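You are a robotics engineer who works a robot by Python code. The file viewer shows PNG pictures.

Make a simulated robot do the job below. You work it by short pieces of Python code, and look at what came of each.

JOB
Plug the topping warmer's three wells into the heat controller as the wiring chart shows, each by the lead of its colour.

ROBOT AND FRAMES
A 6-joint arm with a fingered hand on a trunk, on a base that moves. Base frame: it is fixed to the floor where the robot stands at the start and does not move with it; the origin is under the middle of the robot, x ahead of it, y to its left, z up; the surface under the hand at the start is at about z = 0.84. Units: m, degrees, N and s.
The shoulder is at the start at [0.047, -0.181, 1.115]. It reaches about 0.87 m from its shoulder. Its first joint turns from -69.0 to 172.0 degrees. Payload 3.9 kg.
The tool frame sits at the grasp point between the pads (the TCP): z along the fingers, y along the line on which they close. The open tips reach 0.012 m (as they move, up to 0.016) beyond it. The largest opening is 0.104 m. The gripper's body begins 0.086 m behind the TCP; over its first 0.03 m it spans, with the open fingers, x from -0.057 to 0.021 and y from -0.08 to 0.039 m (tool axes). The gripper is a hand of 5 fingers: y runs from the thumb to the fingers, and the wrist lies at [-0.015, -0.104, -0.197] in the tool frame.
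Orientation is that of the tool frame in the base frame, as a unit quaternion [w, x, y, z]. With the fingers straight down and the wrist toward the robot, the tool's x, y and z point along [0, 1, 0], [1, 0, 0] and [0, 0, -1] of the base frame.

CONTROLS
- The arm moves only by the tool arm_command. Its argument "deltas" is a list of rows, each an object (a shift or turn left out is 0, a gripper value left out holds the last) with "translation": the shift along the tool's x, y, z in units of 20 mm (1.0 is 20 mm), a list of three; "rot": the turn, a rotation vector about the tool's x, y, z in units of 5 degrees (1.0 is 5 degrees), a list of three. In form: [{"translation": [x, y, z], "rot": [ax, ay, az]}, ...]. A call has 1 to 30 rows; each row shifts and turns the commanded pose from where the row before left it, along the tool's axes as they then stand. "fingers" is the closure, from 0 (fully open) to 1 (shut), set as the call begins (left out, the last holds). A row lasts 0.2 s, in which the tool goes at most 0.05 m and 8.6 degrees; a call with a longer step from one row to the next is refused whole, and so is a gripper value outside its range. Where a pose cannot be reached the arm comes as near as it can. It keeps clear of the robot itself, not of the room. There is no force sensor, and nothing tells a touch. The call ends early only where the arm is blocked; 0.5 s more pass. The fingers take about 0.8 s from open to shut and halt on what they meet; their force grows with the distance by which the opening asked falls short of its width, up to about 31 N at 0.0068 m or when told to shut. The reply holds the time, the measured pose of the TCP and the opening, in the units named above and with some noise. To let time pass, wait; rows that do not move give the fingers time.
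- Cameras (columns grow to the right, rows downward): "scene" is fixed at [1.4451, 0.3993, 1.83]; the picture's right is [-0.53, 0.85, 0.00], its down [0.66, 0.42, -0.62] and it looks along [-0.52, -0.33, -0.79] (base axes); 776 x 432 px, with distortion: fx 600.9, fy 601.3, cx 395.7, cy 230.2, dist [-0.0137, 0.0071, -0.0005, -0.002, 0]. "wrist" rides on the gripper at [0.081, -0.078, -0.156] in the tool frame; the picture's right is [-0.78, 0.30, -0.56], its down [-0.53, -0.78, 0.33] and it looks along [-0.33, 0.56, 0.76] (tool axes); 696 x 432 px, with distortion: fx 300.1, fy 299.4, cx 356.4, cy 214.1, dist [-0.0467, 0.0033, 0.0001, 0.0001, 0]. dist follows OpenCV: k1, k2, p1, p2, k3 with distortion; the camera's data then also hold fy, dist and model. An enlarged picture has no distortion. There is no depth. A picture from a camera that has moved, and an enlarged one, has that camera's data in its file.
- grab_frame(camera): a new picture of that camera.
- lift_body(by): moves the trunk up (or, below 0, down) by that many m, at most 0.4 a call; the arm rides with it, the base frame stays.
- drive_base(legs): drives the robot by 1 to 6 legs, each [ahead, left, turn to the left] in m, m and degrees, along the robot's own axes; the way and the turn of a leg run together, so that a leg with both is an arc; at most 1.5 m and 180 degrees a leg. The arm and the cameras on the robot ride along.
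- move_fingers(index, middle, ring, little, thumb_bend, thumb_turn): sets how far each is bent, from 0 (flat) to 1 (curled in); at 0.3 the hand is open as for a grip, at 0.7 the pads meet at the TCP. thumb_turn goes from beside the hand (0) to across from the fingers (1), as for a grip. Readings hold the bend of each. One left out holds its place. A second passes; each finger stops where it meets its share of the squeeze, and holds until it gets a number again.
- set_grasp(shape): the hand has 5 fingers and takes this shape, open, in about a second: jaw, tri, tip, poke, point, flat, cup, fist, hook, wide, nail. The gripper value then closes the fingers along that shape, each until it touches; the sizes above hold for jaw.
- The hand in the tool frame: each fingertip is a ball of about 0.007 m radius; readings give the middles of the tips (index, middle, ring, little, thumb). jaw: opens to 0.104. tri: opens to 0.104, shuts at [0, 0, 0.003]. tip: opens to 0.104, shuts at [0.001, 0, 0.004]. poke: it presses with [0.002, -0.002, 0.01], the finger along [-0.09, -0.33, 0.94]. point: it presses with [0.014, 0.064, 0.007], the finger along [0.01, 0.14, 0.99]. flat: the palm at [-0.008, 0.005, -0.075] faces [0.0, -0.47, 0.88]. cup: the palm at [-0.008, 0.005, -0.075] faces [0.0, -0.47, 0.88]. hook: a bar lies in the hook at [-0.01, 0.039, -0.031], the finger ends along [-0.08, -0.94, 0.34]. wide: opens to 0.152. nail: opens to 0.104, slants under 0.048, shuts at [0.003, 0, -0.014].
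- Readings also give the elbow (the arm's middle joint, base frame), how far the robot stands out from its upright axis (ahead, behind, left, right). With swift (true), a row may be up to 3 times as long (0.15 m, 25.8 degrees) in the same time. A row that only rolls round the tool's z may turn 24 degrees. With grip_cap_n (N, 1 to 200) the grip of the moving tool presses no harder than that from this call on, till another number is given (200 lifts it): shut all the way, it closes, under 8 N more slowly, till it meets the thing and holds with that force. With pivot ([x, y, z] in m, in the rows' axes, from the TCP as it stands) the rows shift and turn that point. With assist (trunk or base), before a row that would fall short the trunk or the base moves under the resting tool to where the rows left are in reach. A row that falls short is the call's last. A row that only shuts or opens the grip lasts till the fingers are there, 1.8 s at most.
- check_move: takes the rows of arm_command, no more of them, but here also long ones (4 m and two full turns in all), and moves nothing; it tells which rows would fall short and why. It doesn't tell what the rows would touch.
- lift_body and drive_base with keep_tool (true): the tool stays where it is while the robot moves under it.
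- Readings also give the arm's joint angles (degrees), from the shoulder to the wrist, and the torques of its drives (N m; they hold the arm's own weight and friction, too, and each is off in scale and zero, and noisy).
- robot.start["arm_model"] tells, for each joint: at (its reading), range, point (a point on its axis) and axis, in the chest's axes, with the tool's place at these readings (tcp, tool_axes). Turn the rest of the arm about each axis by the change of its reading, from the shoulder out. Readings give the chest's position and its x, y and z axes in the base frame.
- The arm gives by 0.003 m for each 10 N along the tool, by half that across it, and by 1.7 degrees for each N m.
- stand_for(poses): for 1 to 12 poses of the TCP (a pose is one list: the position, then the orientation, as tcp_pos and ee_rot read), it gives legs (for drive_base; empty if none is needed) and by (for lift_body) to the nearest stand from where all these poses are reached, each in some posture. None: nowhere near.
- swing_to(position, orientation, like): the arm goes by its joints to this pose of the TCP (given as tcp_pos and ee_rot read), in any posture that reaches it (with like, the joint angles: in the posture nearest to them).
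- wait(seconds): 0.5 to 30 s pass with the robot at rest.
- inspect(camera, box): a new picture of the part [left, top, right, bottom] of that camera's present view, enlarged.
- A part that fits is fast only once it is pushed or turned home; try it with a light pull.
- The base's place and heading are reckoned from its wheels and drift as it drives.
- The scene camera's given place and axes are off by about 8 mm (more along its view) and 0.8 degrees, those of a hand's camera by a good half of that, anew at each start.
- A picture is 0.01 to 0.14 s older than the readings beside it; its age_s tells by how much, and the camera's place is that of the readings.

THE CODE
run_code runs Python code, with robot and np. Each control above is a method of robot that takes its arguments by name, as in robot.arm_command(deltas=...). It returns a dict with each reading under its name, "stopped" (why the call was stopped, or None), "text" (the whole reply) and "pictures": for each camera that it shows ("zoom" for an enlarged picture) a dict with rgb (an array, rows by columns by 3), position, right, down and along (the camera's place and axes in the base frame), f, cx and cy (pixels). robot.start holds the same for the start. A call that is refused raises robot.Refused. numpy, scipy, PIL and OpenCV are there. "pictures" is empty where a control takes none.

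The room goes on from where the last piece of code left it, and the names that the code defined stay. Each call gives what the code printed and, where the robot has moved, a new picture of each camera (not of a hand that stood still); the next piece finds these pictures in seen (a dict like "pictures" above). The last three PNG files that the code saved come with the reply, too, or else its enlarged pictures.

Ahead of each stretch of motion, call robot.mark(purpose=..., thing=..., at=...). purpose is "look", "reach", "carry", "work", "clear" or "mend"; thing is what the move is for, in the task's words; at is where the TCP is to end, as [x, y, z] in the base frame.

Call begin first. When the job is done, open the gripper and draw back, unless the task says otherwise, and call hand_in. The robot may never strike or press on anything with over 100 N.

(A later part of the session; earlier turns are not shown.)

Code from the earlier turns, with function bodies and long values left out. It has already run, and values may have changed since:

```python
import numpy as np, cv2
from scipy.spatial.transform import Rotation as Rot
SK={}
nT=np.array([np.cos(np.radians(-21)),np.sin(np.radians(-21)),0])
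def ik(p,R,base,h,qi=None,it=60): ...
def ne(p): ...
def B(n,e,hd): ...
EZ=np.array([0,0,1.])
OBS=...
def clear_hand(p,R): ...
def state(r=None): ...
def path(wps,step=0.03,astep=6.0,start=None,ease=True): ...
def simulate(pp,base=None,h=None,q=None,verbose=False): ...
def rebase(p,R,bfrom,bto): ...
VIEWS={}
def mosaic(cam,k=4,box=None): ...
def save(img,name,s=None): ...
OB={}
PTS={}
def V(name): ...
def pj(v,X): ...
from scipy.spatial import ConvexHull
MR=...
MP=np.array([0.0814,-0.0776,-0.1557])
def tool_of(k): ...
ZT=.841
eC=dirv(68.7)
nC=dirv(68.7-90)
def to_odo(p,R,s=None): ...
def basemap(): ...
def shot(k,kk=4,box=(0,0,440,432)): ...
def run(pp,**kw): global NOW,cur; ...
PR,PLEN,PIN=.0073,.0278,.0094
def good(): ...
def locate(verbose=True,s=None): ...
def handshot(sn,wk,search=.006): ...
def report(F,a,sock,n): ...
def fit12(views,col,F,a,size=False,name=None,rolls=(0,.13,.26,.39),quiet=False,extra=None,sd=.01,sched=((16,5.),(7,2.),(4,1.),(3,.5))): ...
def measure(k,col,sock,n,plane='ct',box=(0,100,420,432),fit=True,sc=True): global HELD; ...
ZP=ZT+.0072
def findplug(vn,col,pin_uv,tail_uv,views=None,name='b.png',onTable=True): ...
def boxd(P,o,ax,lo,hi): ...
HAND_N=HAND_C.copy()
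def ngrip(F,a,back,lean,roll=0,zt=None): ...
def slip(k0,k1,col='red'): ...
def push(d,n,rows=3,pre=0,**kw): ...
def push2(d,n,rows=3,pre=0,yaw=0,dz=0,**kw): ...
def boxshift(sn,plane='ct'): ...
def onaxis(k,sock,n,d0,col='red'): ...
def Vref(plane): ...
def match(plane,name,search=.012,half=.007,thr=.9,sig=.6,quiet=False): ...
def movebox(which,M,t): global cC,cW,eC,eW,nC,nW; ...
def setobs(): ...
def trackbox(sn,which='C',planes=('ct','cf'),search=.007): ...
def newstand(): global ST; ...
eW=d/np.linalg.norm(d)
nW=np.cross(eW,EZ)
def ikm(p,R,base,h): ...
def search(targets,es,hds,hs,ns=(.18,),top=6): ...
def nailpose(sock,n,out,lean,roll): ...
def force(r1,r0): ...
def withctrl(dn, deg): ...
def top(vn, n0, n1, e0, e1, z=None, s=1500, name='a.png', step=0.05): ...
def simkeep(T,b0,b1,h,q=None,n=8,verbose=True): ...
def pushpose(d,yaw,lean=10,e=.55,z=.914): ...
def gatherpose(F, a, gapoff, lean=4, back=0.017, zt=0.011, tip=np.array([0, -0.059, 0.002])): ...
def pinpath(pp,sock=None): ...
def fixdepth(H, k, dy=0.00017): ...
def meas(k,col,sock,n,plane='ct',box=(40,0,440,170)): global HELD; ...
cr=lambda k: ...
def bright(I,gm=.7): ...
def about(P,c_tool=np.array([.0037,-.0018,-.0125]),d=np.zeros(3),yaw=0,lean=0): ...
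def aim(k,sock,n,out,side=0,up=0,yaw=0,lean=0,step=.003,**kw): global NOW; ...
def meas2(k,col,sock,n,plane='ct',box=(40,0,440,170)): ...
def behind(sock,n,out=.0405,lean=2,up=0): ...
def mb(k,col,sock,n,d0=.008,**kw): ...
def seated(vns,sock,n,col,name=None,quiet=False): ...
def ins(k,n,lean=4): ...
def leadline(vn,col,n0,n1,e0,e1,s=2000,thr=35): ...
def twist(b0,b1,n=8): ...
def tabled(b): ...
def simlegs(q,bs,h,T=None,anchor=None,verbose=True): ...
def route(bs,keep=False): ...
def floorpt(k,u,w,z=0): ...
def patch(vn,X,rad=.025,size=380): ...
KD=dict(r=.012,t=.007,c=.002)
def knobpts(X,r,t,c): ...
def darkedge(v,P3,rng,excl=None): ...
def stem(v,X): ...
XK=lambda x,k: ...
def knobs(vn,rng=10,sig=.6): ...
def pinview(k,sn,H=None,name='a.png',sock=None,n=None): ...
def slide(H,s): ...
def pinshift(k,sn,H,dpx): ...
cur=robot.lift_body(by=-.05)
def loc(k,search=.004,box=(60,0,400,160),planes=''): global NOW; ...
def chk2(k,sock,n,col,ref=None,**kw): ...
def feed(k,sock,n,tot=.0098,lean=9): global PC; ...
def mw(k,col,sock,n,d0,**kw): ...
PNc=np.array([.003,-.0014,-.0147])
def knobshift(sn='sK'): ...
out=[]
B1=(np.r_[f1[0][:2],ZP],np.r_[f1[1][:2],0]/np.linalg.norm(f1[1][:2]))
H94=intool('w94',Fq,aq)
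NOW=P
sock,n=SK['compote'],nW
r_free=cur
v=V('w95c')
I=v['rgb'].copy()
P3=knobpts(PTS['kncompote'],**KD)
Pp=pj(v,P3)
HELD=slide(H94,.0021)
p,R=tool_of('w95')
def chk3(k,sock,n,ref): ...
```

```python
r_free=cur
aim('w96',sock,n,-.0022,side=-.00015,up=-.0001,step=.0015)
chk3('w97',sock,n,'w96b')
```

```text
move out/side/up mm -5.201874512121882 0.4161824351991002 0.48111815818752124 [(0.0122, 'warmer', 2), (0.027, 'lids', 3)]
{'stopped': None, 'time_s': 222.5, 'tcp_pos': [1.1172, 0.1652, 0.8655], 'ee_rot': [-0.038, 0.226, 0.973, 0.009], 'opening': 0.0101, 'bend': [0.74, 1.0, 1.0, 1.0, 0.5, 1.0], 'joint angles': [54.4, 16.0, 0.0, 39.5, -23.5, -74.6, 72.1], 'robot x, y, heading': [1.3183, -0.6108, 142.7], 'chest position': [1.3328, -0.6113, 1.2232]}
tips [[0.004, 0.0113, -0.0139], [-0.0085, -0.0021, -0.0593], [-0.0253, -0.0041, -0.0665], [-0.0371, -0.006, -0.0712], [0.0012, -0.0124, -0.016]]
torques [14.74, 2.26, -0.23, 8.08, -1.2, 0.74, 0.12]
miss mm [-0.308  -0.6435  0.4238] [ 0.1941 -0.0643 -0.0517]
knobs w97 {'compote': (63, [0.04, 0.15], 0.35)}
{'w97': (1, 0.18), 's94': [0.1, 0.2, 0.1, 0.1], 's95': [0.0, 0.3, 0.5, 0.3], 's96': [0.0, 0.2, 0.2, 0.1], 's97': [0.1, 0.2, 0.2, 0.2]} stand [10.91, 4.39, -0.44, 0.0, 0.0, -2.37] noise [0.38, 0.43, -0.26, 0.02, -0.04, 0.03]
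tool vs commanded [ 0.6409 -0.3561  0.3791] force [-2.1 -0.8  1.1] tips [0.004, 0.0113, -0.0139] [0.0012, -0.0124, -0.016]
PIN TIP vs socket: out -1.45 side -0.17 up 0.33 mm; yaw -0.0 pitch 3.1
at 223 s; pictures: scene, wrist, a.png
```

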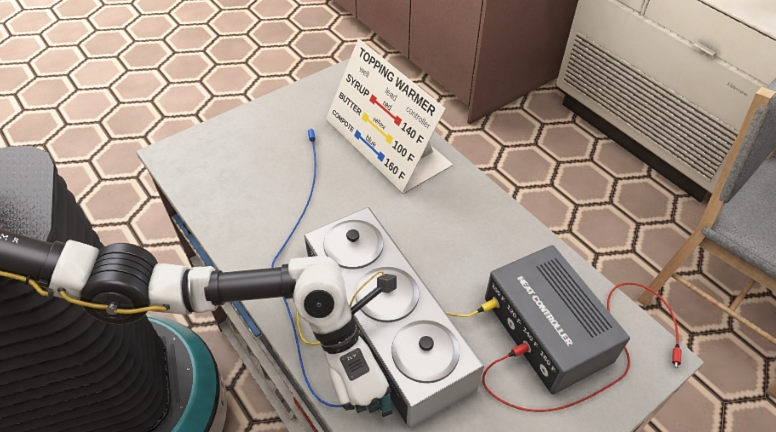

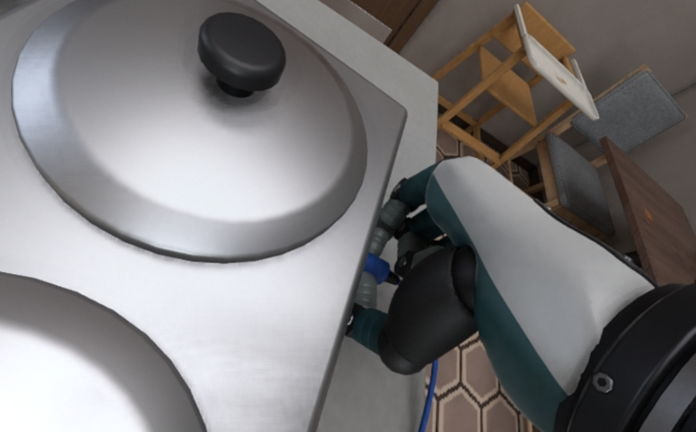

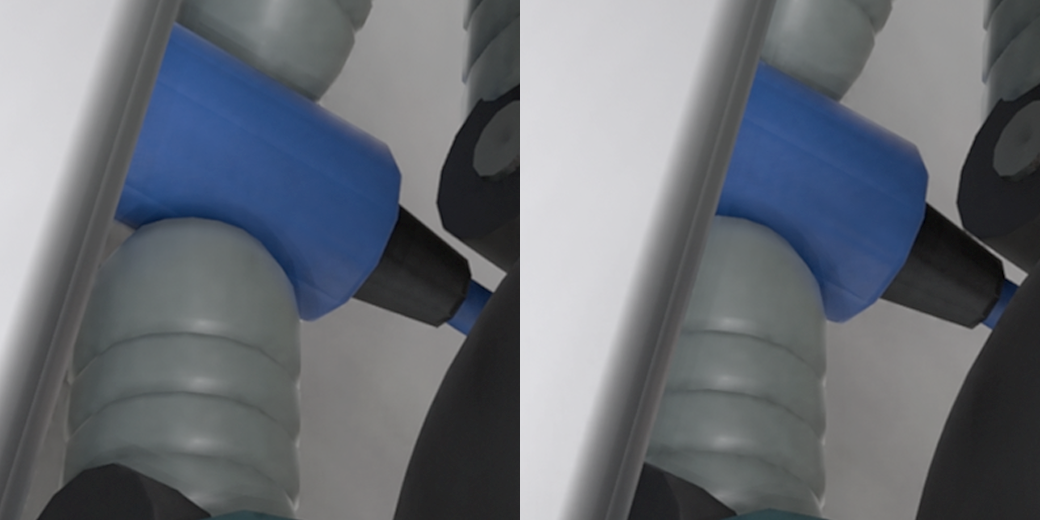

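```python
ks=['w78b','w79b','w80b','w81b']
save(bright(np.hstack([cr(k) for k in ks])),'b.png',.75)
for k in ks:
    p,R=tool_of(k[:-1]);d=p+R@np.array([.003,-.0014,-.0147])-SK['butter'];print(k,np.round([d@nW*1000,d@eW*1000,d[2]*1000],2),np.degrees(np.arcsin(-R[2,0])))
for k in ['w95','w96','w97']:
    p,R=tool_of(k);d=p+R@np.array([.003,-.0014,-.0147])-sock;print(k,np.round([d@nW*1000,d@eW*1000,d[2]*1000],2),np.degrees(np.arcsin(-R[2,0])))
```

```text
w78b [32.1   0.42  0.39] 1.3946845360100883
w79b [27.19 -2.11  1.27] 1.426525804186896
w80b [23.38 -1.48  1.6 ] 1.4742819140845511
w81b [14.14 -0.07  1.98] -7.154174061986699
w95 [33.43  0.22  2.56] -4.4479581231183225
w96 [29.18 -1.91  2.36] -4.442195641532437
w97 [24.73 -1.53  3.21] -4.5444946831523945
at 223 s; pictures: b.png
```

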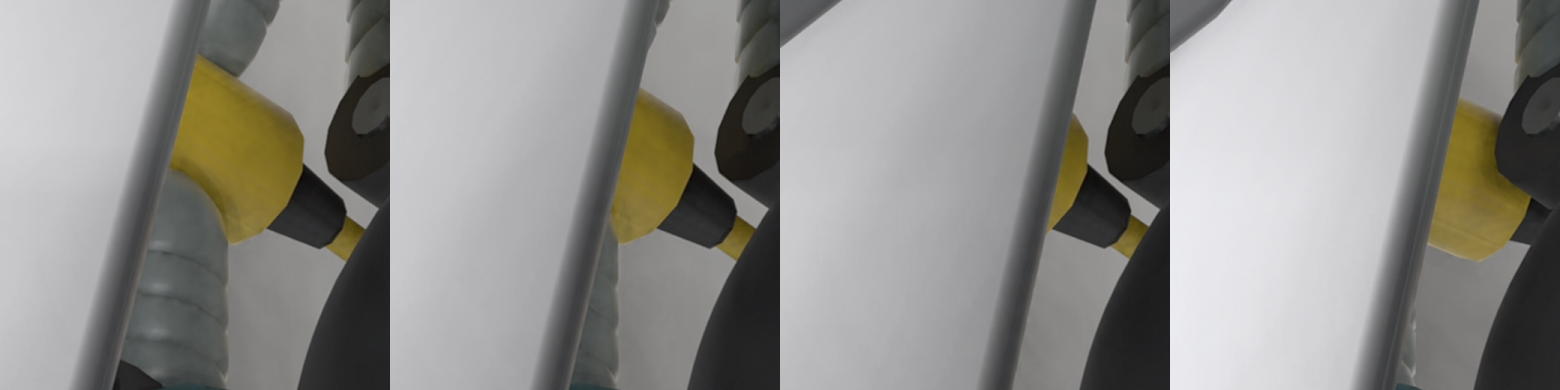

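```python
def flow(k0,k1,pts,w=22,r=22):
    A=cv2.GaussianBlur(cr(k0),(0,0),1).astype(np.float32);Bq=cv2.GaussianBlur(cr(k1),(0,0),1).astype(np.float32);out=[]
    A=cv2.copyMakeBorder(A,60,60,60,60,cv2.BORDER_REPLICATE);Bq=cv2.copyMakeBorder(Bq,60,60,60,60,cv2.BORDER_REPLICATE)
    for x,y in pts:
        x+=60;y+=60
        C=cv2.matchTemplate(Bq[y-w-r:y+w+r+1,x-w-r:x+w+r+1],A[y-w:y+w+1,x-w:x+w+1],cv2.TM_CCOEFF_NORMED);C=cv2.resize(C,None,fx=5,fy=5,interpolation=cv2.INTER_CUBIC);j,i=np.unravel_index(C.argmax(),C.shape)
        out.append(((i+.5)/5-.5-r,(j+.5)/5-.5-r,C[j,i]))
    return np.array(out)
pts=[(322,318),(392,152),(400,205),(354,298),(442,322),(468,283),(270,350),(335,85)]
fl=flow('w96b','w97b',pts);print(np.round(fl,2))
# image motion per mm of tool-frame shifts at the rear and the boot end
Rc=MR;
def px(Xt): q=(Xt-MP)@MR;return np.array([(q[0]/q[2]+.06)/.22*520,(q[1]/q[2]-.10)/.22*520])
for nm,b in (('pin tip',-PIN),('pinch',.016),('rear',.028),('boot',.037)):
    X=HELD[0]-b*HELD[1];print(nm,px(X),[np.round(px(X+.001*np.eye(3)[i])-px(X),1) for i in range(3)])
```

```text
[[  8.2    1.6    1.  ]
 [  7.4   -0.4    1.  ]
 [  7.    -2.4    1.  ]
 [  7.8    0.4    1.  ]
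 [-11.6   -4.4    0.9 ]
 [ 12.6   -0.6    0.89]
 [  6.6   -1.4    0.96]
 [  1.4   -0.6    1.  ]]
pin tip [-104.2995   -0.1171] [array([-11.2,  -6.9]), array([  4.9, -11.4]), array([-6.6,  3.5])]
pinch [173.2082 158.8581] [array([-10.2,  -6.3]), array([  3.8, -11.4]), array([-7.4,  2.7])]
rear [295.5766 228.9591] [array([-9.7, -6.1]), array([  3.3, -11.4]), array([-7.8,  2.4])]
boot [383.9728 279.5984] [array([-9.4, -5.9]), array([  3. , -11.3]), array([-8. ,  2.1])]
at 223 s; pictures: none, as the robot has not moved
```

```python
Hs=slide(H94,.0008);pc=Hs[0]-.0165*Hs[1];an=Rot.from_rotvec([0,-np.radians(3.3),0]).apply(Hs[1]);HELD=(pc+.0165*an-.00025*an,an)
p,R=tool_of('w97');report(p+R@HELD[0],R@HELD[1],sock,n)
feed('w97',sock,n,tot=.0095,lean=6.5)
chk3('w98',sock,n,'w97b')
try:save(bright(onaxis('w98b',sock,n,.005,'blue')),'b.png')
except Exception as ex:print(ex)
```

```text
PIN TIP vs socket: out -1.59 side -0.74 up -0.04 mm; yaw -0.0 pitch -0.2
pinch out/side/up 25.181803527896196 -0.7486154429083665 0.05108835191258709
[(0.013, 'warmer', 2), (0.0129, 'warmer', 2), (0.0126, 'warmer', 2), (0.0116, 'warmer', 11), (0.0099, 'warmer', 11), (0.0083, 'warmer', 11), (0.0066, 'warmer', 11)]
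{'stopped': None, 'time_s': 224.2, 'tcp_pos': [1.1087, 0.1696, 0.8662], 'ee_rot': [-0.093, 0.226, 0.969, 0.024], 'opening': 0.009, 'bend': [0.74, 1.0, 1.0, 1.0, 0.5, 1.0], 'joint angles': [51.2, 16.5, 0.0, 44.6, -21.0, -71.5, 75.1], 'robot x, y, heading': [1.3183, -0.6108, 142.7], 'chest position': [1.3323, -0.6129, 1.2229]}
tips [[0.004, 0.0113, -0.0139], [-0.0085, -0.0021, -0.0593], [-0.0253, -0.0041, -0.0665], [-0.0371, -0.006, -0.0712], [0.0037, -0.0132, -0.0155]]
torques [14.48, 2.47, -0.38, 8.69, -0.8, 1.21, 0.07]
miss mm [ 0.1586 -1.2233  0.9185] [ 0.3263 -0.1951 -0.1409]
knobs w98 {'compote': (62, [-0.01, -0.56], 0.49)}
{'s94': [0.1, 0.2, 0.1, 0.1], 's95': [0.0, 0.3, 0.5, 0.3], 's96': [0.0, 0.2, 0.2, 0.1], 's97': [0.1, 0.2, 0.2, 0.2], 's98': [0.2, 0.3, 0.2, 0.2]} stand [10.82, 4.73, -0.57, 0.0, -0.0, -2.39] noise [-0.98, -0.76, 0.59, -0.04, 0.1, -0.05]
tool vs commanded [ 1.197  -0.1593  0.1587] force [-4.4 -0.7  0.2] tips [0.004, 0.0113, -0.0139] [0.0037, -0.0132, -0.0155]
PIN TIP vs socket: out -9.84 side 0.30 up 3.00 mm; yaw -0.2 pitch 6.1
w98b depth mm 4.60 side -0.69 126
at 224 s; pictures: scene, wrist, a.png, b.png
```

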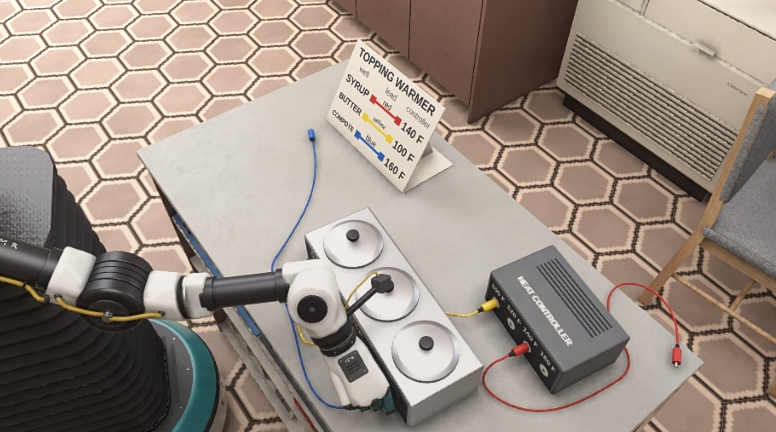

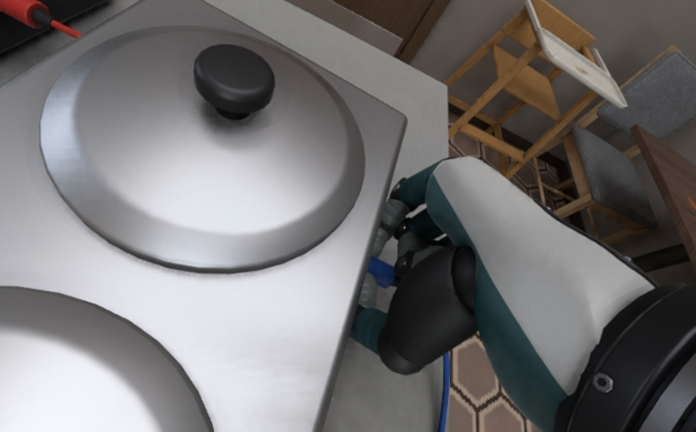

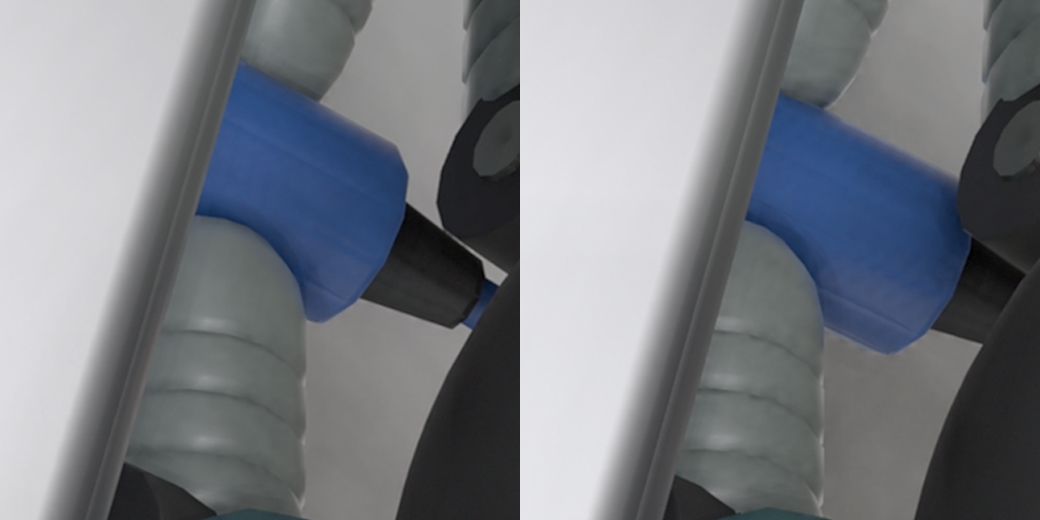

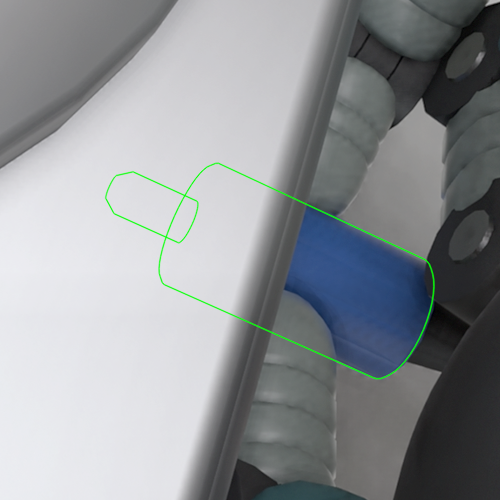

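```python
P=tool_of('w98')
d=P[0]+P[1]@PNc-sock;print(d@n,d@eW,d[2])
run([NOW,(NOW[0]+n*.0022,NOW[1])])
A=(P[0]+n*.001,P[1])
Tb=behind(sock,n,.0415,3)
pp=[A]+path([(A[0]+n*.003,A[1],.003),(Tb[0],Tb[1],.008)],start=A,astep=3)
print(len(pp),[clear_hand(*x)[0] for x in pp])
run(pp,fingers=.80)
shot('w99',3,(0,0,440,300));handshot('s99','w99',search=.004);locate(False);knobs('w99',rng=4);locate();shot('w99b',6,(290,205,420,340))
P=tool_of('w99');d=P[0]+P[1]@PNc-sock;print('PNc',d@n*1000,d@eW*1000,d[2]*1000)
save(bright(onaxis('w99b',sock,n,.005,'blue')),'b.png')
```

```text
0.016670347220070037 -0.000613334598167567 0.0033477468192677495
{'stopped': None, 'time_s': 224.6, 'tcp_pos': [1.109, 0.1692, 0.8664], 'ee_rot': [-0.094, 0.225, 0.969, 0.024], 'opening': 0.0092, 'bend': [0.74, 1.0, 1.0, 1.0, 0.5, 1.0], 'joint angles': [50.7, 16.7, 0.0, 45.5, -20.7, -71.9, 74.9], 'robot x, y, heading': [1.3182, -0.6108, 142.7], 'chest position': [1.3329, -0.612, 1.2224]}
tips [[0.004, 0.0113, -0.0139], [-0.0085, -0.0021, -0.0593], [-0.0253, -0.0041, -0.0665], [-0.0371, -0.006, -0.0712], [0.0035, -0.0133, -0.015]]
torques [13.39, 4.18, -0.54, 8.31, -1.02, 0.73, 0.04]
miss mm [-1.6532 -0.3725  1.0144] [ 0.3678 -0.0951 -0.049 ]
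6 [(0.0085, 'warmer', 11), (0.0085, 'warmer', 11), (0.0114, 'warmer', 11), (0.016, 'warmer', 11), (0.0208, 'warmer', 2), (0.0274, 'warmer', 3)]
{'stopped': None, 'time_s': 226.7, 'tcp_pos': [1.1325, 0.1604, 0.8638], 'ee_rot': [-0.028, 0.212, 0.977, 0.004], 'opening': 0.0216, 'bend': [0.72, 0.93, 0.95, 0.96, 0.5, 1.0], 'joint angles': [50.8, 17.2, 0.0, 45.8, -21.3, -77.1, 68.7], 'robot x, y, heading': [1.3183, -0.6108, 142.7], 'chest position': [1.3326, -0.6119, 1.2224]}
tips [[0.003, 0.0167, -0.0134], [-0.0084, -0.0042, -0.0468], [-0.0254, -0.0072, -0.0556], [-0.0362, -0.0086, -0.062], [0.0026, -0.019, -0.0149]]
torques [13.42, 5.73, -0.27, 7.28, -1.25, 0.27, -0.04]
miss mm [-1.9203  0.7475  1.4434] [-0.0967  0.3093  0.283 ]
knobs w99 {'compote': (21, [-0.19, 0.06], 0.44)}
{'s95': [0.0, 0.3, 0.5, 0.3], 's96': [0.0, 0.2, 0.2, 0.1], 's97': [0.1, 0.2, 0.2, 0.2], 's98': [0.2, 0.3, 0.2, 0.2], 's99': [0.1, 0.1, 0.2, 0.2]} stand [10.81, 4.77, -0.55, 0.0, -0.01, -2.39] noise [-0.07, -0.25, -0.16, -0.0, 0.04, -0.0]
PNc 40.11189409484749 0.02923270478483312 1.3325744511168969
w99b depth mm 4.50 side -1.27 150
at 227 s; pictures: scene, wrist, b.png
```

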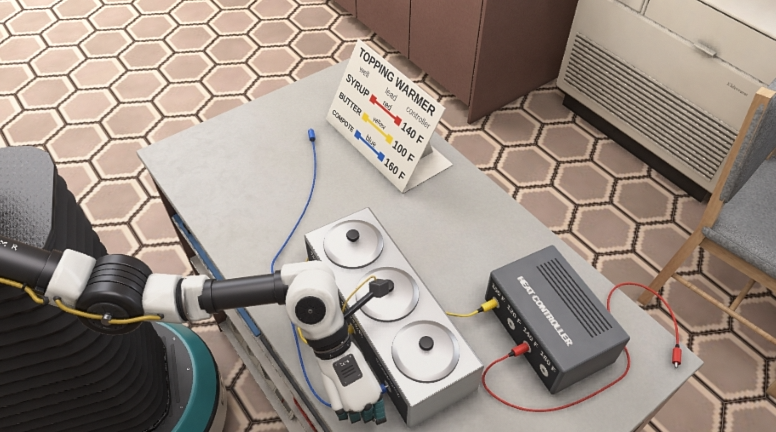

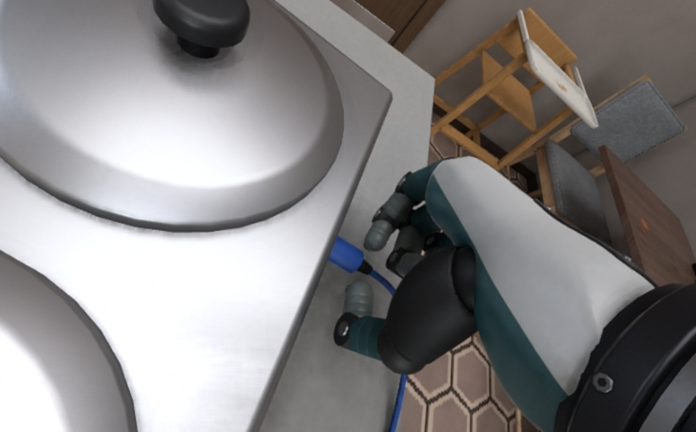

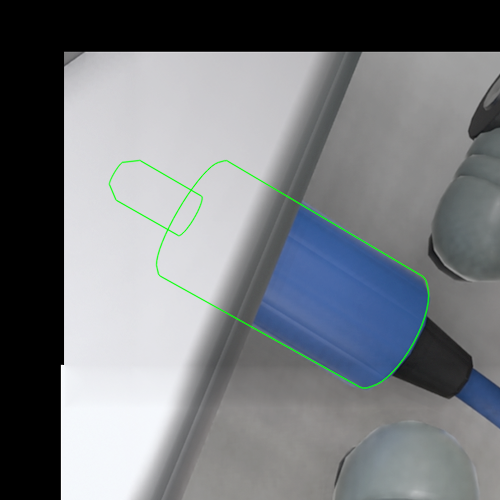

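```python
A=(NOW[0]+n*.001-EZ*.0011-eW*.0005,NOW[1])
run([NOW,A,A],fingers=1.0,grip_cap_n=6)
r_free=cur
pp=[A]+[(A[0]-n*d_-eW*.0013*d_/.0155,A[1]) for d_ in (.002,.0045,.007,.0095,.012,.014,.0155)]
run(pp)
shot('w100',3,(0,0,440,300));handshot('s100','w100',search=.004);locate(False);knobs('w100',rng=4);locate();shot('w100b',6,(290,205,420,340))
P=tool_of('w100');d=P[0]+P[1]@PNc-sock;print('PNc',d@n*1000,d@eW*1000,d[2]*1000,'force',force(cur,r_free))
save(bright(VIEWS['w100b']['rgb']),'a.png')
try:save(bright(onaxis('w100b',sock,n,.008,'blue')),'b.png')
except Exception as ex:print(ex)
```

```text
{'stopped': None, 'time_s': 227.6, 'tcp_pos': [1.133, 0.1584, 0.8617], 'ee_rot': [-0.028, 0.212, 0.977, 0.004], 'opening': 0.0058, 'bend': [0.75, 0.93, 0.95, 0.96, 0.5, 1.0], 'joint angles': [50.4, 17.2, 0.0, 46.1, -21.2, -77.1, 68.7], 'robot x, y, heading': [1.3183, -0.6108, 142.7], 'chest position': [1.3324, -0.6119, 1.2224]}
tips [[0.0047, 0.0085, -0.0132], [-0.0084, -0.0042, -0.0468], [-0.0254, -0.0072, -0.0556], [-0.0362, -0.0086, -0.062], [0.0026, -0.0125, -0.0147]]
torques [13.22, 5.8, -0.32, 7.64, -1.19, 0.23, -0.05]
miss mm [-2.1848 -0.3375  0.4785] [-0.0969  0.3051  0.2802]
{'stopped': None, 'time_s': 229.3, 'tcp_pos': [1.1296, 0.163, 0.8586], 'ee_rot': [-0.026, 0.216, 0.976, 0.003], 'opening': 0.0021, 'bend': [0.75, 1.0, 1.0, 1.0, 0.5, 1.0], 'joint angles': [53.5, 16.4, 0.0, 39.8, -23.0, -74.7, 70.1], 'robot x, y, heading': [1.3184, -0.6109, 142.7], 'chest position': [1.3351, -0.6137, 1.2218]}
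tips [[0.0045, 0.0077, -0.0128], [-0.0079, -0.0015, -0.0582], [-0.0245, -0.0054, -0.0662], [-0.0369, -0.0059, -0.0719], [0.0013, -0.0112, -0.0164]]
torques [16.98, -5.11, -0.52, 11.86, -0.25, 3.12, 0.3]
miss mm [ 8.9957 -1.5166 -2.6216] [-0.2769  0.1188 -0.1903]
knobs w100 {'compote': (19, [-0.18, 0.47], 0.42)}
{'s96': [0.0, 0.2, 0.2, 0.1], 's97': [0.1, 0.2, 0.2, 0.2], 's98': [0.2, 0.3, 0.2, 0.2], 's99': [0.1, 0.1, 0.2, 0.2], 's100': [0.1, 0.0, 0.0, 0.1]} stand [10.82, 4.81, -0.5, 0.0, -0.01, -2.38] noise [0.33, -0.44, 0.09, 0.05, -0.03, 0.01]
PNc 35.440996057833196 1.2325043252215326 -3.70368177007252 force [-15.4  -3.5   2.3]
w100b depth mm 6.14 side -1.01 81
at 229 s; pictures: scene, wrist, a.png, b.png
```

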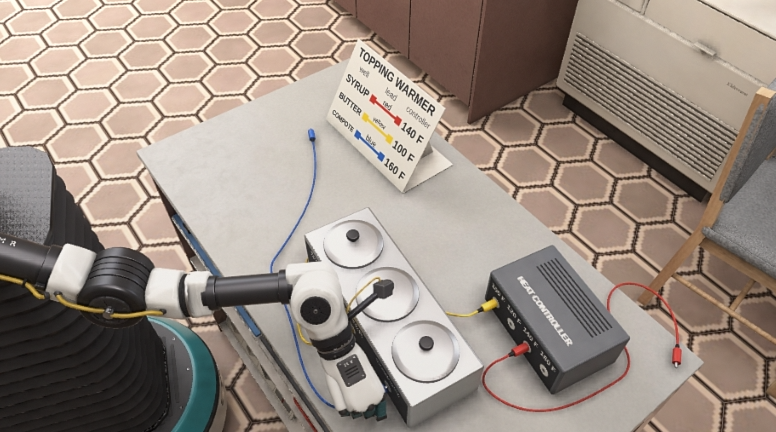

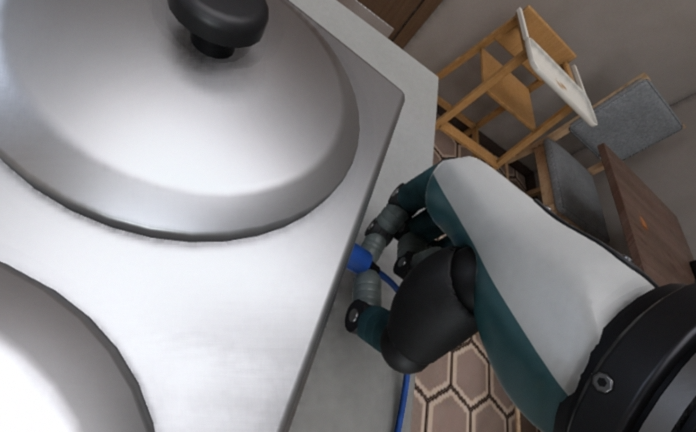

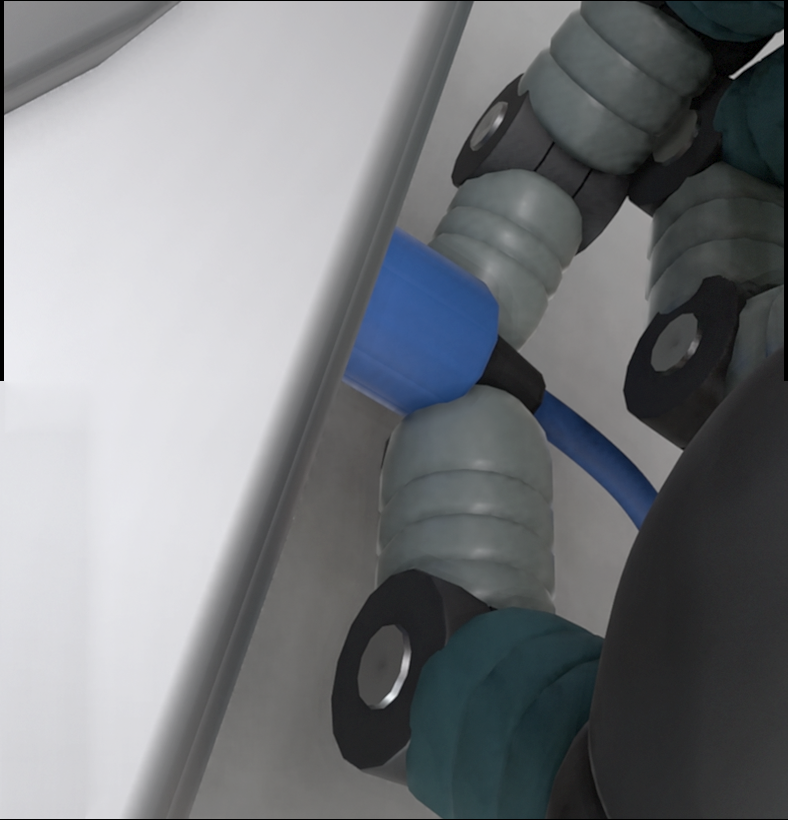

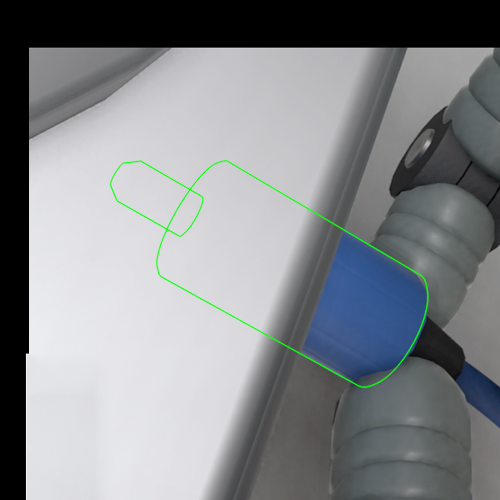

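```python
def pm(k,d0=.008,col='blue'):
    shot(k,3,(0,0,440,300));handshot('s'+k[1:],k,search=.004);locate(False);knobs(k,rng=4);locate(False);shot(k+'b',6,(290,205,420,340))
    P=tool_of(k);d=P[0]+P[1]@PNc-sock;e_=np.cross(EZ,n);print('PNc',np.round([d@n*1000,d@e_*1000,d[2]*1000],2),'force',force(cur,r_free))
    save(bright(VIEWS[k+'b']['rgb']),'a.png')
    try:save(bright(onaxis(k+'b',sock,n,d0,col)),'b.png')
    except Exception as ex:print(ex)
A=NOW
run([A]+[(A[0]+(EZ*.0042-eW*.0014-n*.0005)*f_,A[1]) for f_ in (.35,.7,1)])
pm('w101')
```

```text
{'stopped': None, 'time_s': 230.3, 'tcp_pos': [1.1237, 0.1615, 0.8637], 'ee_rot': [-0.026, 0.215, 0.976, 0.003], 'opening': 0.0022, 'bend': [0.75, 1.0, 1.0, 1.0, 1.0, 1.0], 'joint angles': [53.6, 16.2, 0.0, 40.7, -23.1, -75.4, 69.9], 'robot x, y, heading': [1.3182, -0.6108, 142.7], 'chest position': [1.3341, -0.6117, 1.2222]}
tips [[0.0045, 0.0077, -0.0128], [-0.0068, -0.002, -0.0589], [-0.0251, -0.004, -0.0659], [-0.037, -0.0052, -0.0707], [0.0008, -0.0089, -0.0161]]
torques [16.31, -2.42, -0.06, 10.6, -0.41, 2.22, 0.13]
miss mm [ 4.163  -1.6652 -1.6778] [-0.2737  0.1189 -0.0666]
knobs w101 {'compote': (39, [-0.06, -0.06], 0.86)}
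PNc [31.71 -1.58  0.83] force [-10.7  -4.    2.3]
w101b depth mm 9.24 side -0.65 91
at 230 s; pictures: scene, wrist, a.png, b.png
```

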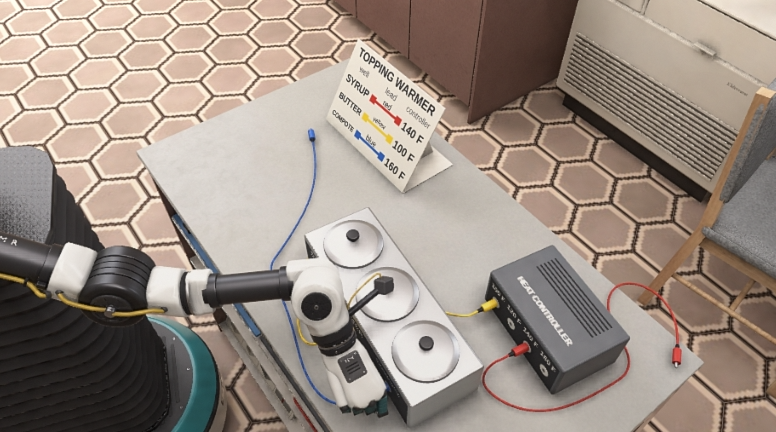

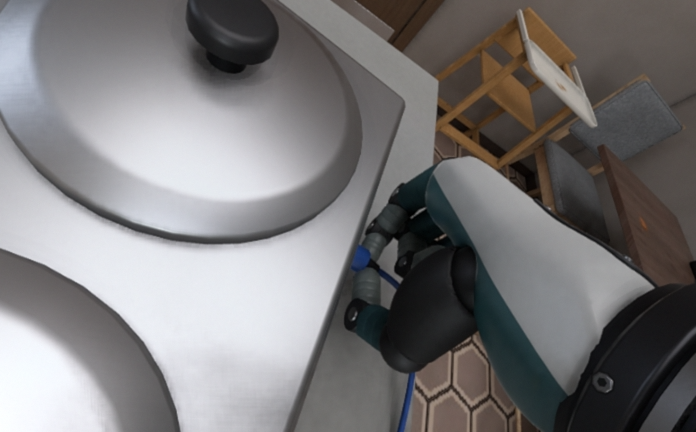

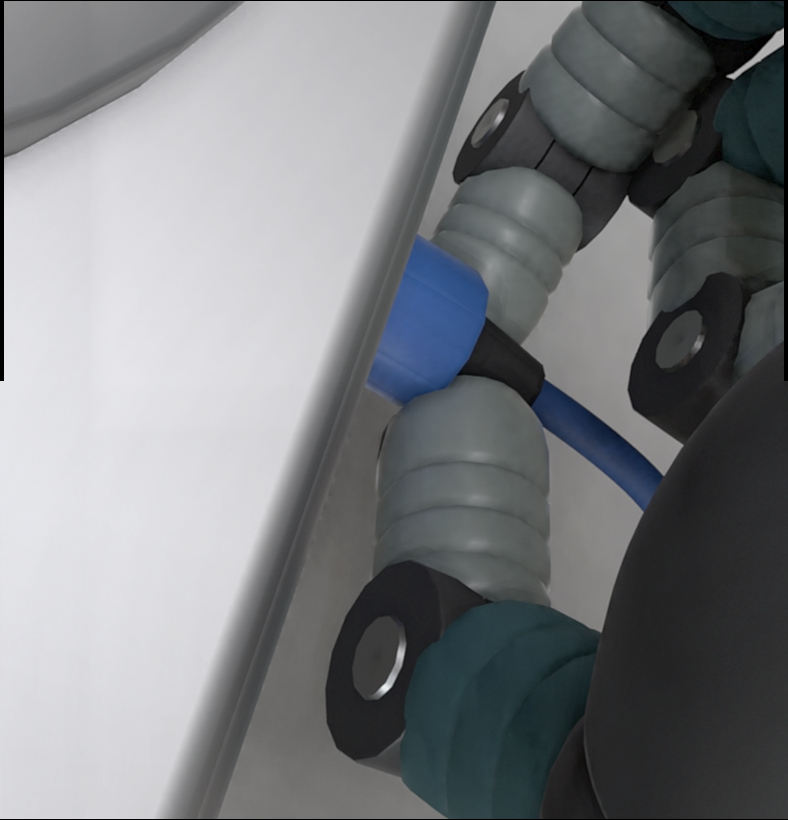

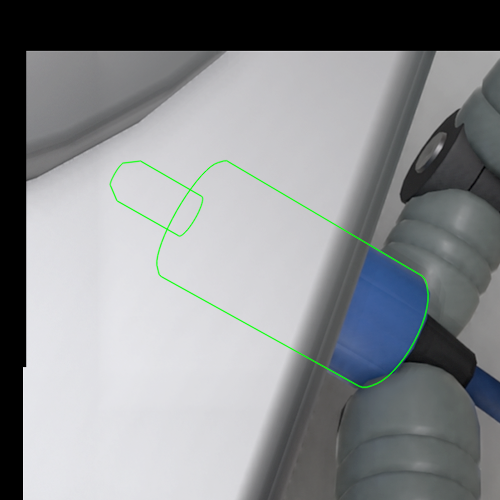

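```python
A=NOW
run([A]+[(A[0]+n*d_+(-EZ*.0022+eW*.0022)*min(1,d_/.007),A[1]) for d_ in (.003,.007,.011)])
pm('w102',.009)
VIEWS['s102b']=mosaic('scene',6,(250,100,379,172))
save(V('s102b'),'c.png')
```

```text
{'stopped': None, 'time_s': 231.3, 'tcp_pos': [1.1265, 0.1604, 0.8635], 'ee_rot': [-0.029, 0.211, 0.977, 0.005], 'opening': 0.0018, 'bend': [0.75, 1.0, 1.0, 1.0, 0.5, 1.0], 'joint angles': [51.6, 16.8, 0.0, 44.4, -21.9, -76.6, 69.0], 'robot x, y, heading': [1.3181, -0.6107, 142.8], 'chest position': [1.3325, -0.6103, 1.2218]}
tips [[0.0045, 0.0077, -0.0128], [-0.0075, -0.0026, -0.0586], [-0.0246, -0.0039, -0.065], [-0.0368, -0.0051, -0.0703], [0.002, -0.01, -0.0163]]
torques [12.97, 6.0, -0.18, 8.12, -1.2, -0.17, -0.06]
miss mm [-3.9533  0.2666  0.3411] [0.0458 0.3837 0.412 ]
knobs w102 {'compote': (26, [0.41, -0.82], 0.5)}
PNc [34.52 -1.95  1.  ] force [ 1.6 -2.   1.4]
w102b depth mm 9.00 side -0.61 111
at 231 s; pictures: scene, wrist, a.png, b.png, c.png
```

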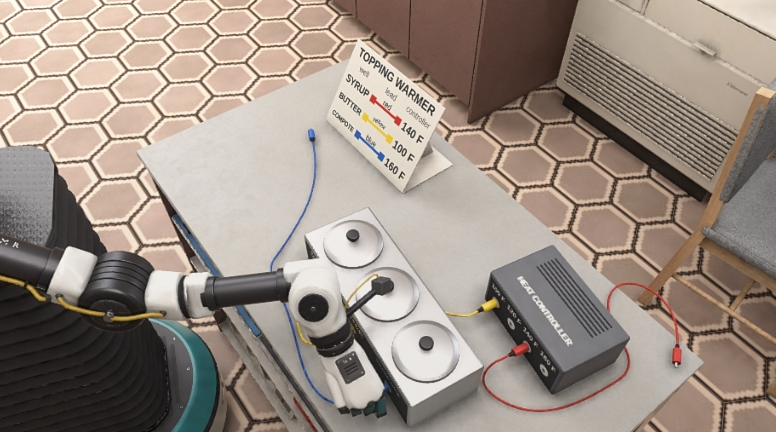

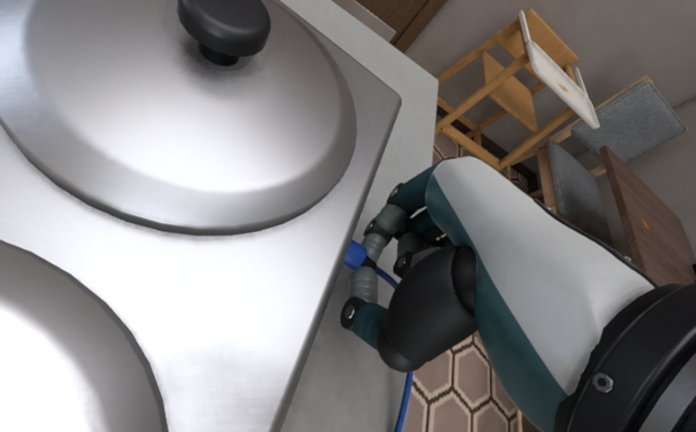

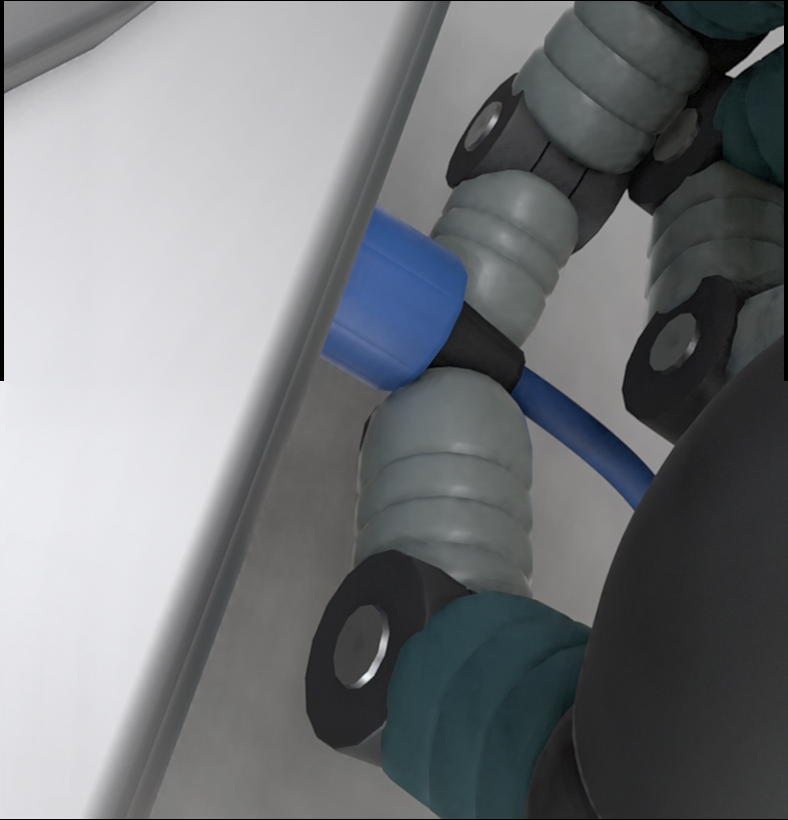

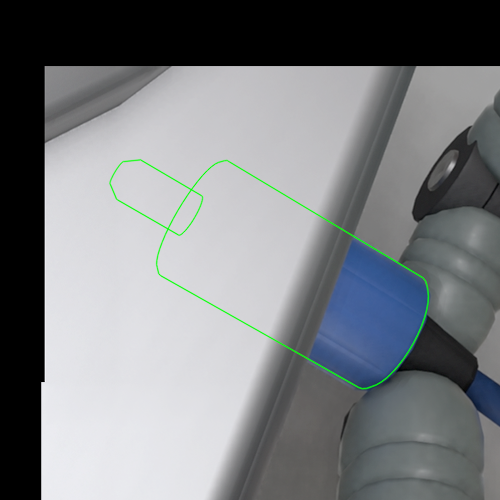

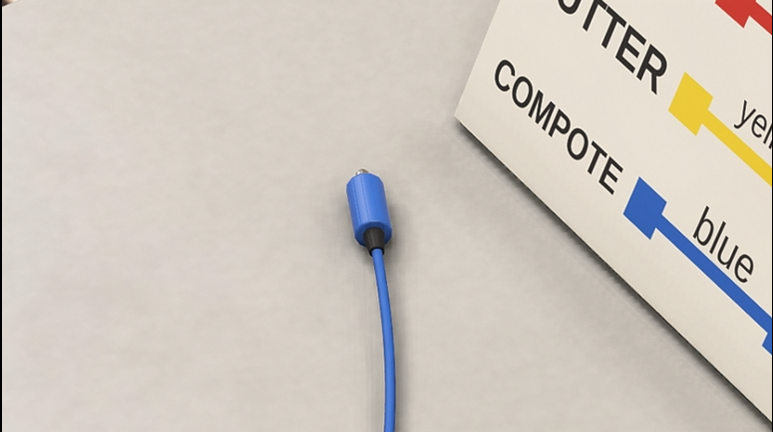

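```python
B2=findplug('s102b','blue',(361,170),(374,236),name='b.png')
B2=(np.r_[B2[0][:2],ZP],np.r_[B2[1][:2],0]/np.linalg.norm(B2[1][:2]))
Gb2=ngrip(*B2,back=.018,lean=4,zt=ZT+.0078);HAND=HAND_N
print(ne(Gb2[0]),clear_hand(*Gb2),clear_hand(Gb2[0]+EZ*.05,Gb2[1]),clear_hand(Gb2[0]+EZ*.12,Gb2[1]))
tg=[Gb2,(Gb2[0]+EZ*.12,Gb2[1])]
search(tg,es=(-.113,),hds=(140.7,),hs=(.104,.16,.22),ns=(1.4285,))
search(tg,es=(-.3,-.2,-.11,0,.1,.2),hds=(150,165,180,195),hs=(.104,),ns=(1.43,),top=12)
top('s102b',.6,.85,-.2,.1) if False else None
```

```text
blue front [ 0.6496 -0.3381  0.8447] ne [ 0.7276 -0.0828  0.8447] yaw -135.1 pitch -0.1 r 0.0073 L 0.0278
blue front ne [ 0.7276 -0.0827  0.8446] yaw -135.1 pitch 0.1 roll 16 r 0.00740 L 0.02790 cost 0.260 [93] [-0.  0.]
[ 0.7342 -0.0654  0.8307] [(0.0063, 'table', 11), (0.011, 'sign', 0)] [(0.0365, 'sign', 0), (0.0513, 'signfoot', 1)] [(0.0722, 'sign', 0), (0.1178, 'signfoot', 1)]
none
(np.float64(27.2), 1.43, -0.3, 165, 0.104, [([44, 4, 57, -12, -64, 31], (0.101, 'table')), ([51, 5, 69, -10, -82, 27], (0.121, 'table'))])
(np.float64(25.4), 1.43, -0.3, 180, 0.104, [([29, 24, 75, 1, -72, 41], (0.073, 'table')), ([37, 28, 86, 5, -90, 38], (0.092, 'table'))])
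(np.float64(23.7), 1.43, -0.2, 180, 0.104, [([34, 11, 73, -12, -74, 44], (0.066, 'table')), ([42, 12, 83, -11, -91, 38], (0.085, 'table'))])
(np.float64(23.0), 1.43, -0.11, 180, 0.104, [([39, 0, 65, -24, -73, 48], (0.077, 'table')), ([46, 0, 76, -23, -89, 41], (0.099, 'table'))])
(np.float64(20.3), 1.43, 0, 195, 0.104, [([36, 6, 68, -25, -79, 59], (0.063, 'table')), ([44, 6, 78, -24, -95, 51], (0.089, 'table'))])
(np.float64(19.2), 1.43, -0.2, 195, 0.104, [([15, 34, 88, 4, -79, 60], (0.061, 'table')), ([23, 42, 99, 12, -96, 59], (0.092, 'table'))])
(np.float64(19.1), 1.43, 0.1, 195, 0.104, [([48, -3, 47, -35, -73, 68], (0.107, 'table')), ([54, -4, 59, -33, -88, 58], (0.132, 'table'))])
(np.float64(16.2), 1.43, -0.11, 195, 0.104, [([25, 20, 82, -10, -81, 57], (0.046, 'table')), ([34, 23, 92, -7, -99, 51], (0.07, 'table'))])
(np.float64(15.6), 1.43, -0.2, 165, 0.104, [([45, -6, 54, -23, -64, 39], (0.107, 'table')), ([52, -7, 65, -22, -81, 32], (0.128, 'table'))])
(np.float64(6.8), 1.43, 0, 180, 0.104, [([47, -10, 48, -36, -68, 58], (0.112, 'table')), ([53, -12, 60, -34, -84, 49], (0.135, 'table'))])
(np.float64(5.8), 1.43, -0.3, 150, 0.104, [([59, -11, 28, -21, -50, 32], (0.139, 'table')), ([61, -12, 47, -18, -71, 25], (0.179, 'table'))])
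(np.float64(-3.3), 1.43, -0.11, 165, 0.104, [([49, -15, 44, -34, -62, 48], (0.128, 'table')), ([55, -17, 57, -31, -79, 39], (0.149, 'table'))])
at 231 s; pictures: b.png
```

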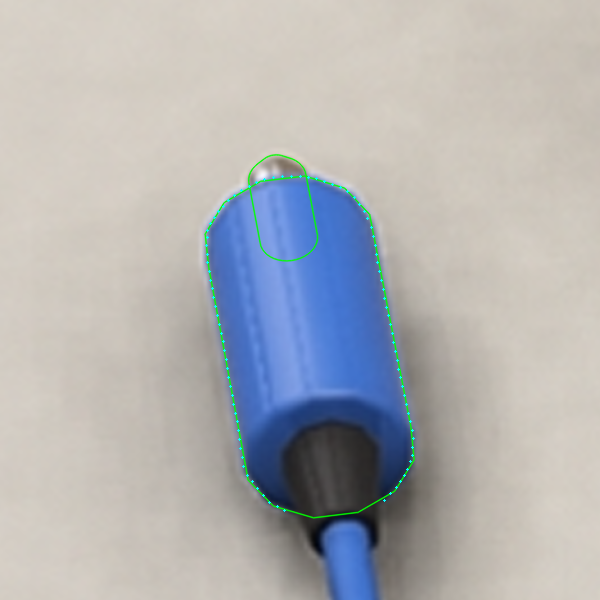

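```python
for nm in ('HAND_H','HAND_N'):
    print(nm);print(np.round(np.array(globals()[nm]),4) if not isinstance(globals()[nm],tuple) else globals()[nm])
for k,v in OBS.items(): print(k,np.round(ne(v[0]),3),np.round(v[1],2).tolist(),v[2],v[3])
for k in SK: print(k,ne(SK[k]))
print(nC,eC)
```

```text
HAND_H
[[ 0.008  0.04  -0.04   0.009]
 [ 0.005  0.026 -0.022  0.008]
 [ 0.01   0.032 -0.062  0.01 ]
 [ 0.011  0.022 -0.08   0.012]
 [-0.012  0.036 -0.035  0.009]
 [-0.01   0.006 -0.028  0.008]
 [-0.029  0.032 -0.04   0.009]
 [-0.027  0.003 -0.036  0.008]
 [-0.044  0.026 -0.05   0.008]
 [-0.04   0.    -0.045  0.007]
 [-0.047  0.012 -0.083  0.01 ]
 [ 0.003 -0.033 -0.02   0.01 ]
 [ 0.003 -0.039 -0.045  0.012]
 [ 0.002 -0.039 -0.07   0.016]
 [-0.035 -0.015 -0.108  0.02 ]
 [ 0.    -0.015 -0.108  0.022]
 [-0.016 -0.052 -0.13   0.034]
 [-0.015 -0.078 -0.163  0.04 ]
 [-0.015 -0.104 -0.197  0.052]
 [ 0.083 -0.082 -0.162  0.022]
 [ 0.05  -0.075 -0.155  0.012]]
HAND_N
[[ 0.007  0.052 -0.043  0.009]
 [ 0.004  0.04  -0.022  0.008]
 [ 0.009  0.038 -0.062  0.01 ]
 [ 0.011  0.022 -0.08   0.012]
 [-0.012  0.036 -0.035  0.009]
 [-0.01   0.006 -0.028  0.008]
 [-0.029  0.032 -0.04   0.009]
 [-0.027  0.003 -0.036  0.008]
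 [-0.044  0.026 -0.05   0.008]
 [-0.04   0.    -0.045  0.007]
 [-0.047  0.012 -0.083  0.01 ]
 [ 0.002 -0.047 -0.023  0.01 ]
 [ 0.003 -0.048 -0.047  0.012]
 [ 0.002 -0.042 -0.07   0.016]
 [-0.035 -0.015 -0.108  0.02 ]
 [ 0.    -0.015 -0.108  0.022]
 [-0.016 -0.052 -0.13   0.034]
 [-0.015 -0.078 -0.163  0.04 ]
 [-0.015 -0.104 -0.197  0.052]
 [ 0.083 -0.082 -0.162  0.022]
 [ 0.05  -0.075 -0.155  0.012]]
table [0. 0. 0.] [[0.93, -0.36, 0.0], [0.36, 0.93, 0.0], [0.0, 0.0, 1.0]] [0.484, -0.28, 0] [1.08, 0.87, np.float64(0.837500747973346)]
sign [0.671 0.    0.849] [[-0.48, 0.18, 0.86], [0.36, 0.93, 0.0], [-0.8, 0.31, -0.51]] [0, -0.106, -0.005] [np.float64(0.2116317556511782), 0.2, 0.005]
signfoot [0. 0. 0.] [[0.93, -0.36, 0.0], [0.36, 0.93, 0.0], [0.0, 0.0, 1.0]] [0.52, -0.106, 0.84] [0.67, 0.2, 0.85]
warmer [0.882 0.439 0.838] [[0.89, -0.46, 0.0], [0.46, 0.89, 0.0], [0.0, 0.0, 1.0]] [-0.069, -0.194, 0] [0.069, 0.194, 0.093]
lids [0.882 0.439 0.838] [[0.89, -0.46, 0.0], [0.46, 0.89, 0.0], [0.0, 0.0, 1.0]] cyl (0.056, 0.098)
knobs [0.882 0.439 0.838] [[0.89, -0.46, 0.0], [0.46, 0.89, 0.0], [0.0, 0.0, 1.0]] cyl (0.013, 0.125)
ctrl [0.653 0.627 0.838] [[0.86, -0.51, 0.0], [0.51, 0.86, 0.0], [0.0, 0.0, 1.0]] [-0.07, -0.11, 0] [0.07, 0.11, 0.095]
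lids2 [0.882 0.439 0.838] [[0.89, -0.46, 0.0], [0.46, 0.89, 0.0], [0.0, 0.0, 1.0]] cyl (0.042, 0.104)
syrup [0.9376 0.3068 0.8767]
butter [0.951  0.4316 0.8766]
compote [0.9644 0.5561 0.8766]
100 [0.7098 0.541  0.8771]
120 [0.718  0.5903 0.877 ]
140 [0.7262 0.6397 0.8769]
160 [0.7345 0.6892 0.8767]
[ 0.8619 -0.5071  0.    ] [0.5071 0.8619 0.    ]
at 231 s; pictures: none, as the robot has not moved
```

```python
HAND=HAND_N
b0=basemap();bP=B(1.43,-.15,180);h=state()[3]
Tab=(Gb2[0]+EZ*.165+nT*.035,Gb2[1])
T0=rebase(*Tab,bP,b0);print(ne(T0[0]),np.degrees(np.arctan2(T0[1][1,0],T0[1][0,0])))
A=tool_of('w102')
pp=[A,(A[0]+n*.001,A[1])]+path([(A[0]+n*.005+EZ*.025,A[1],.012),(A[0]+n*.008+EZ*.09-eW*.02,A[1],.03),(T0[0],T0[1],.04)],start=(A[0]+n*.002+EZ*.002,A[1]))
simulate(pp,b0);print([np.round(ne(p[0]),3) for p in pp])
q=ik(*T0,b0,h,state()[4])[0]
simlegs(q,[b0,bP],h)
for b_ in twist(b0,bP)[1]: print(np.round(ne(rebase(*T0,b0,b_)[0]),3),end=' ')
q2=ik(*Tab,bP,h,q)[0];print(q2,ik(*Gb2,bP,h,q2)[:3])
```

```text
[0.9726 0.3679 0.9957] -174.67777309448346
rows 12 err,marg,arm,hand,dq [0, 14, (0.094, 'warmer', 0), (0.0213, 'warmer', 3, 0), 7] end q [  44.    4.   90.  -19. -101.   36.]
[array([1.001, 0.552, 0.863]), array([1.002, 0.551, 0.863]), array([1.003, 0.551, 0.865]), array([1.005, 0.552, 0.873]), array([1.006, 0.551, 0.887]), array([1.006, 0.546, 0.914]), array([1.007, 0.536, 0.945]), array([1.006, 0.522, 0.96 ]), array([1.003, 0.503, 0.972]), array([0.998, 0.477, 0.982]), array([0.991, 0.446, 0.989]), array([0.983, 0.409, 0.994]), array([0.973, 0.368, 0.996])]
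  to [ 1.43 -0.15] 180 tcp [ 0.769 -0.065  0.996] -135 err,marg,arm,hand,body,table,lead,J4 [0, 99, (0.089, 'table'), (0.0489, 'knobs', 1), 19.0, 0.042, 0, 90, 90] [  44.    4.   90.  -19. -101.   36.]
[0.973 0.368 0.996] [0.926 0.316 0.996] [0.884 0.26  0.996] [0.849 0.2   0.996] [0.819 0.137 0.996] [0.796 0.071 0.996] [0.779 0.004 0.996] [ 0.769 -0.065  0.996] [  44.0415    3.9966    0.       90.4321  -19.1891 -100.7511   35.6654] (array([ 36.3796,   4.6256,   0.    ,  69.281 , -18.9372, -73.6224,  45.4228]), np.float64(9.665070285340787e-05), np.float64(27.625646395451565))
at 231 s; pictures: none, as the robot has not moved
```

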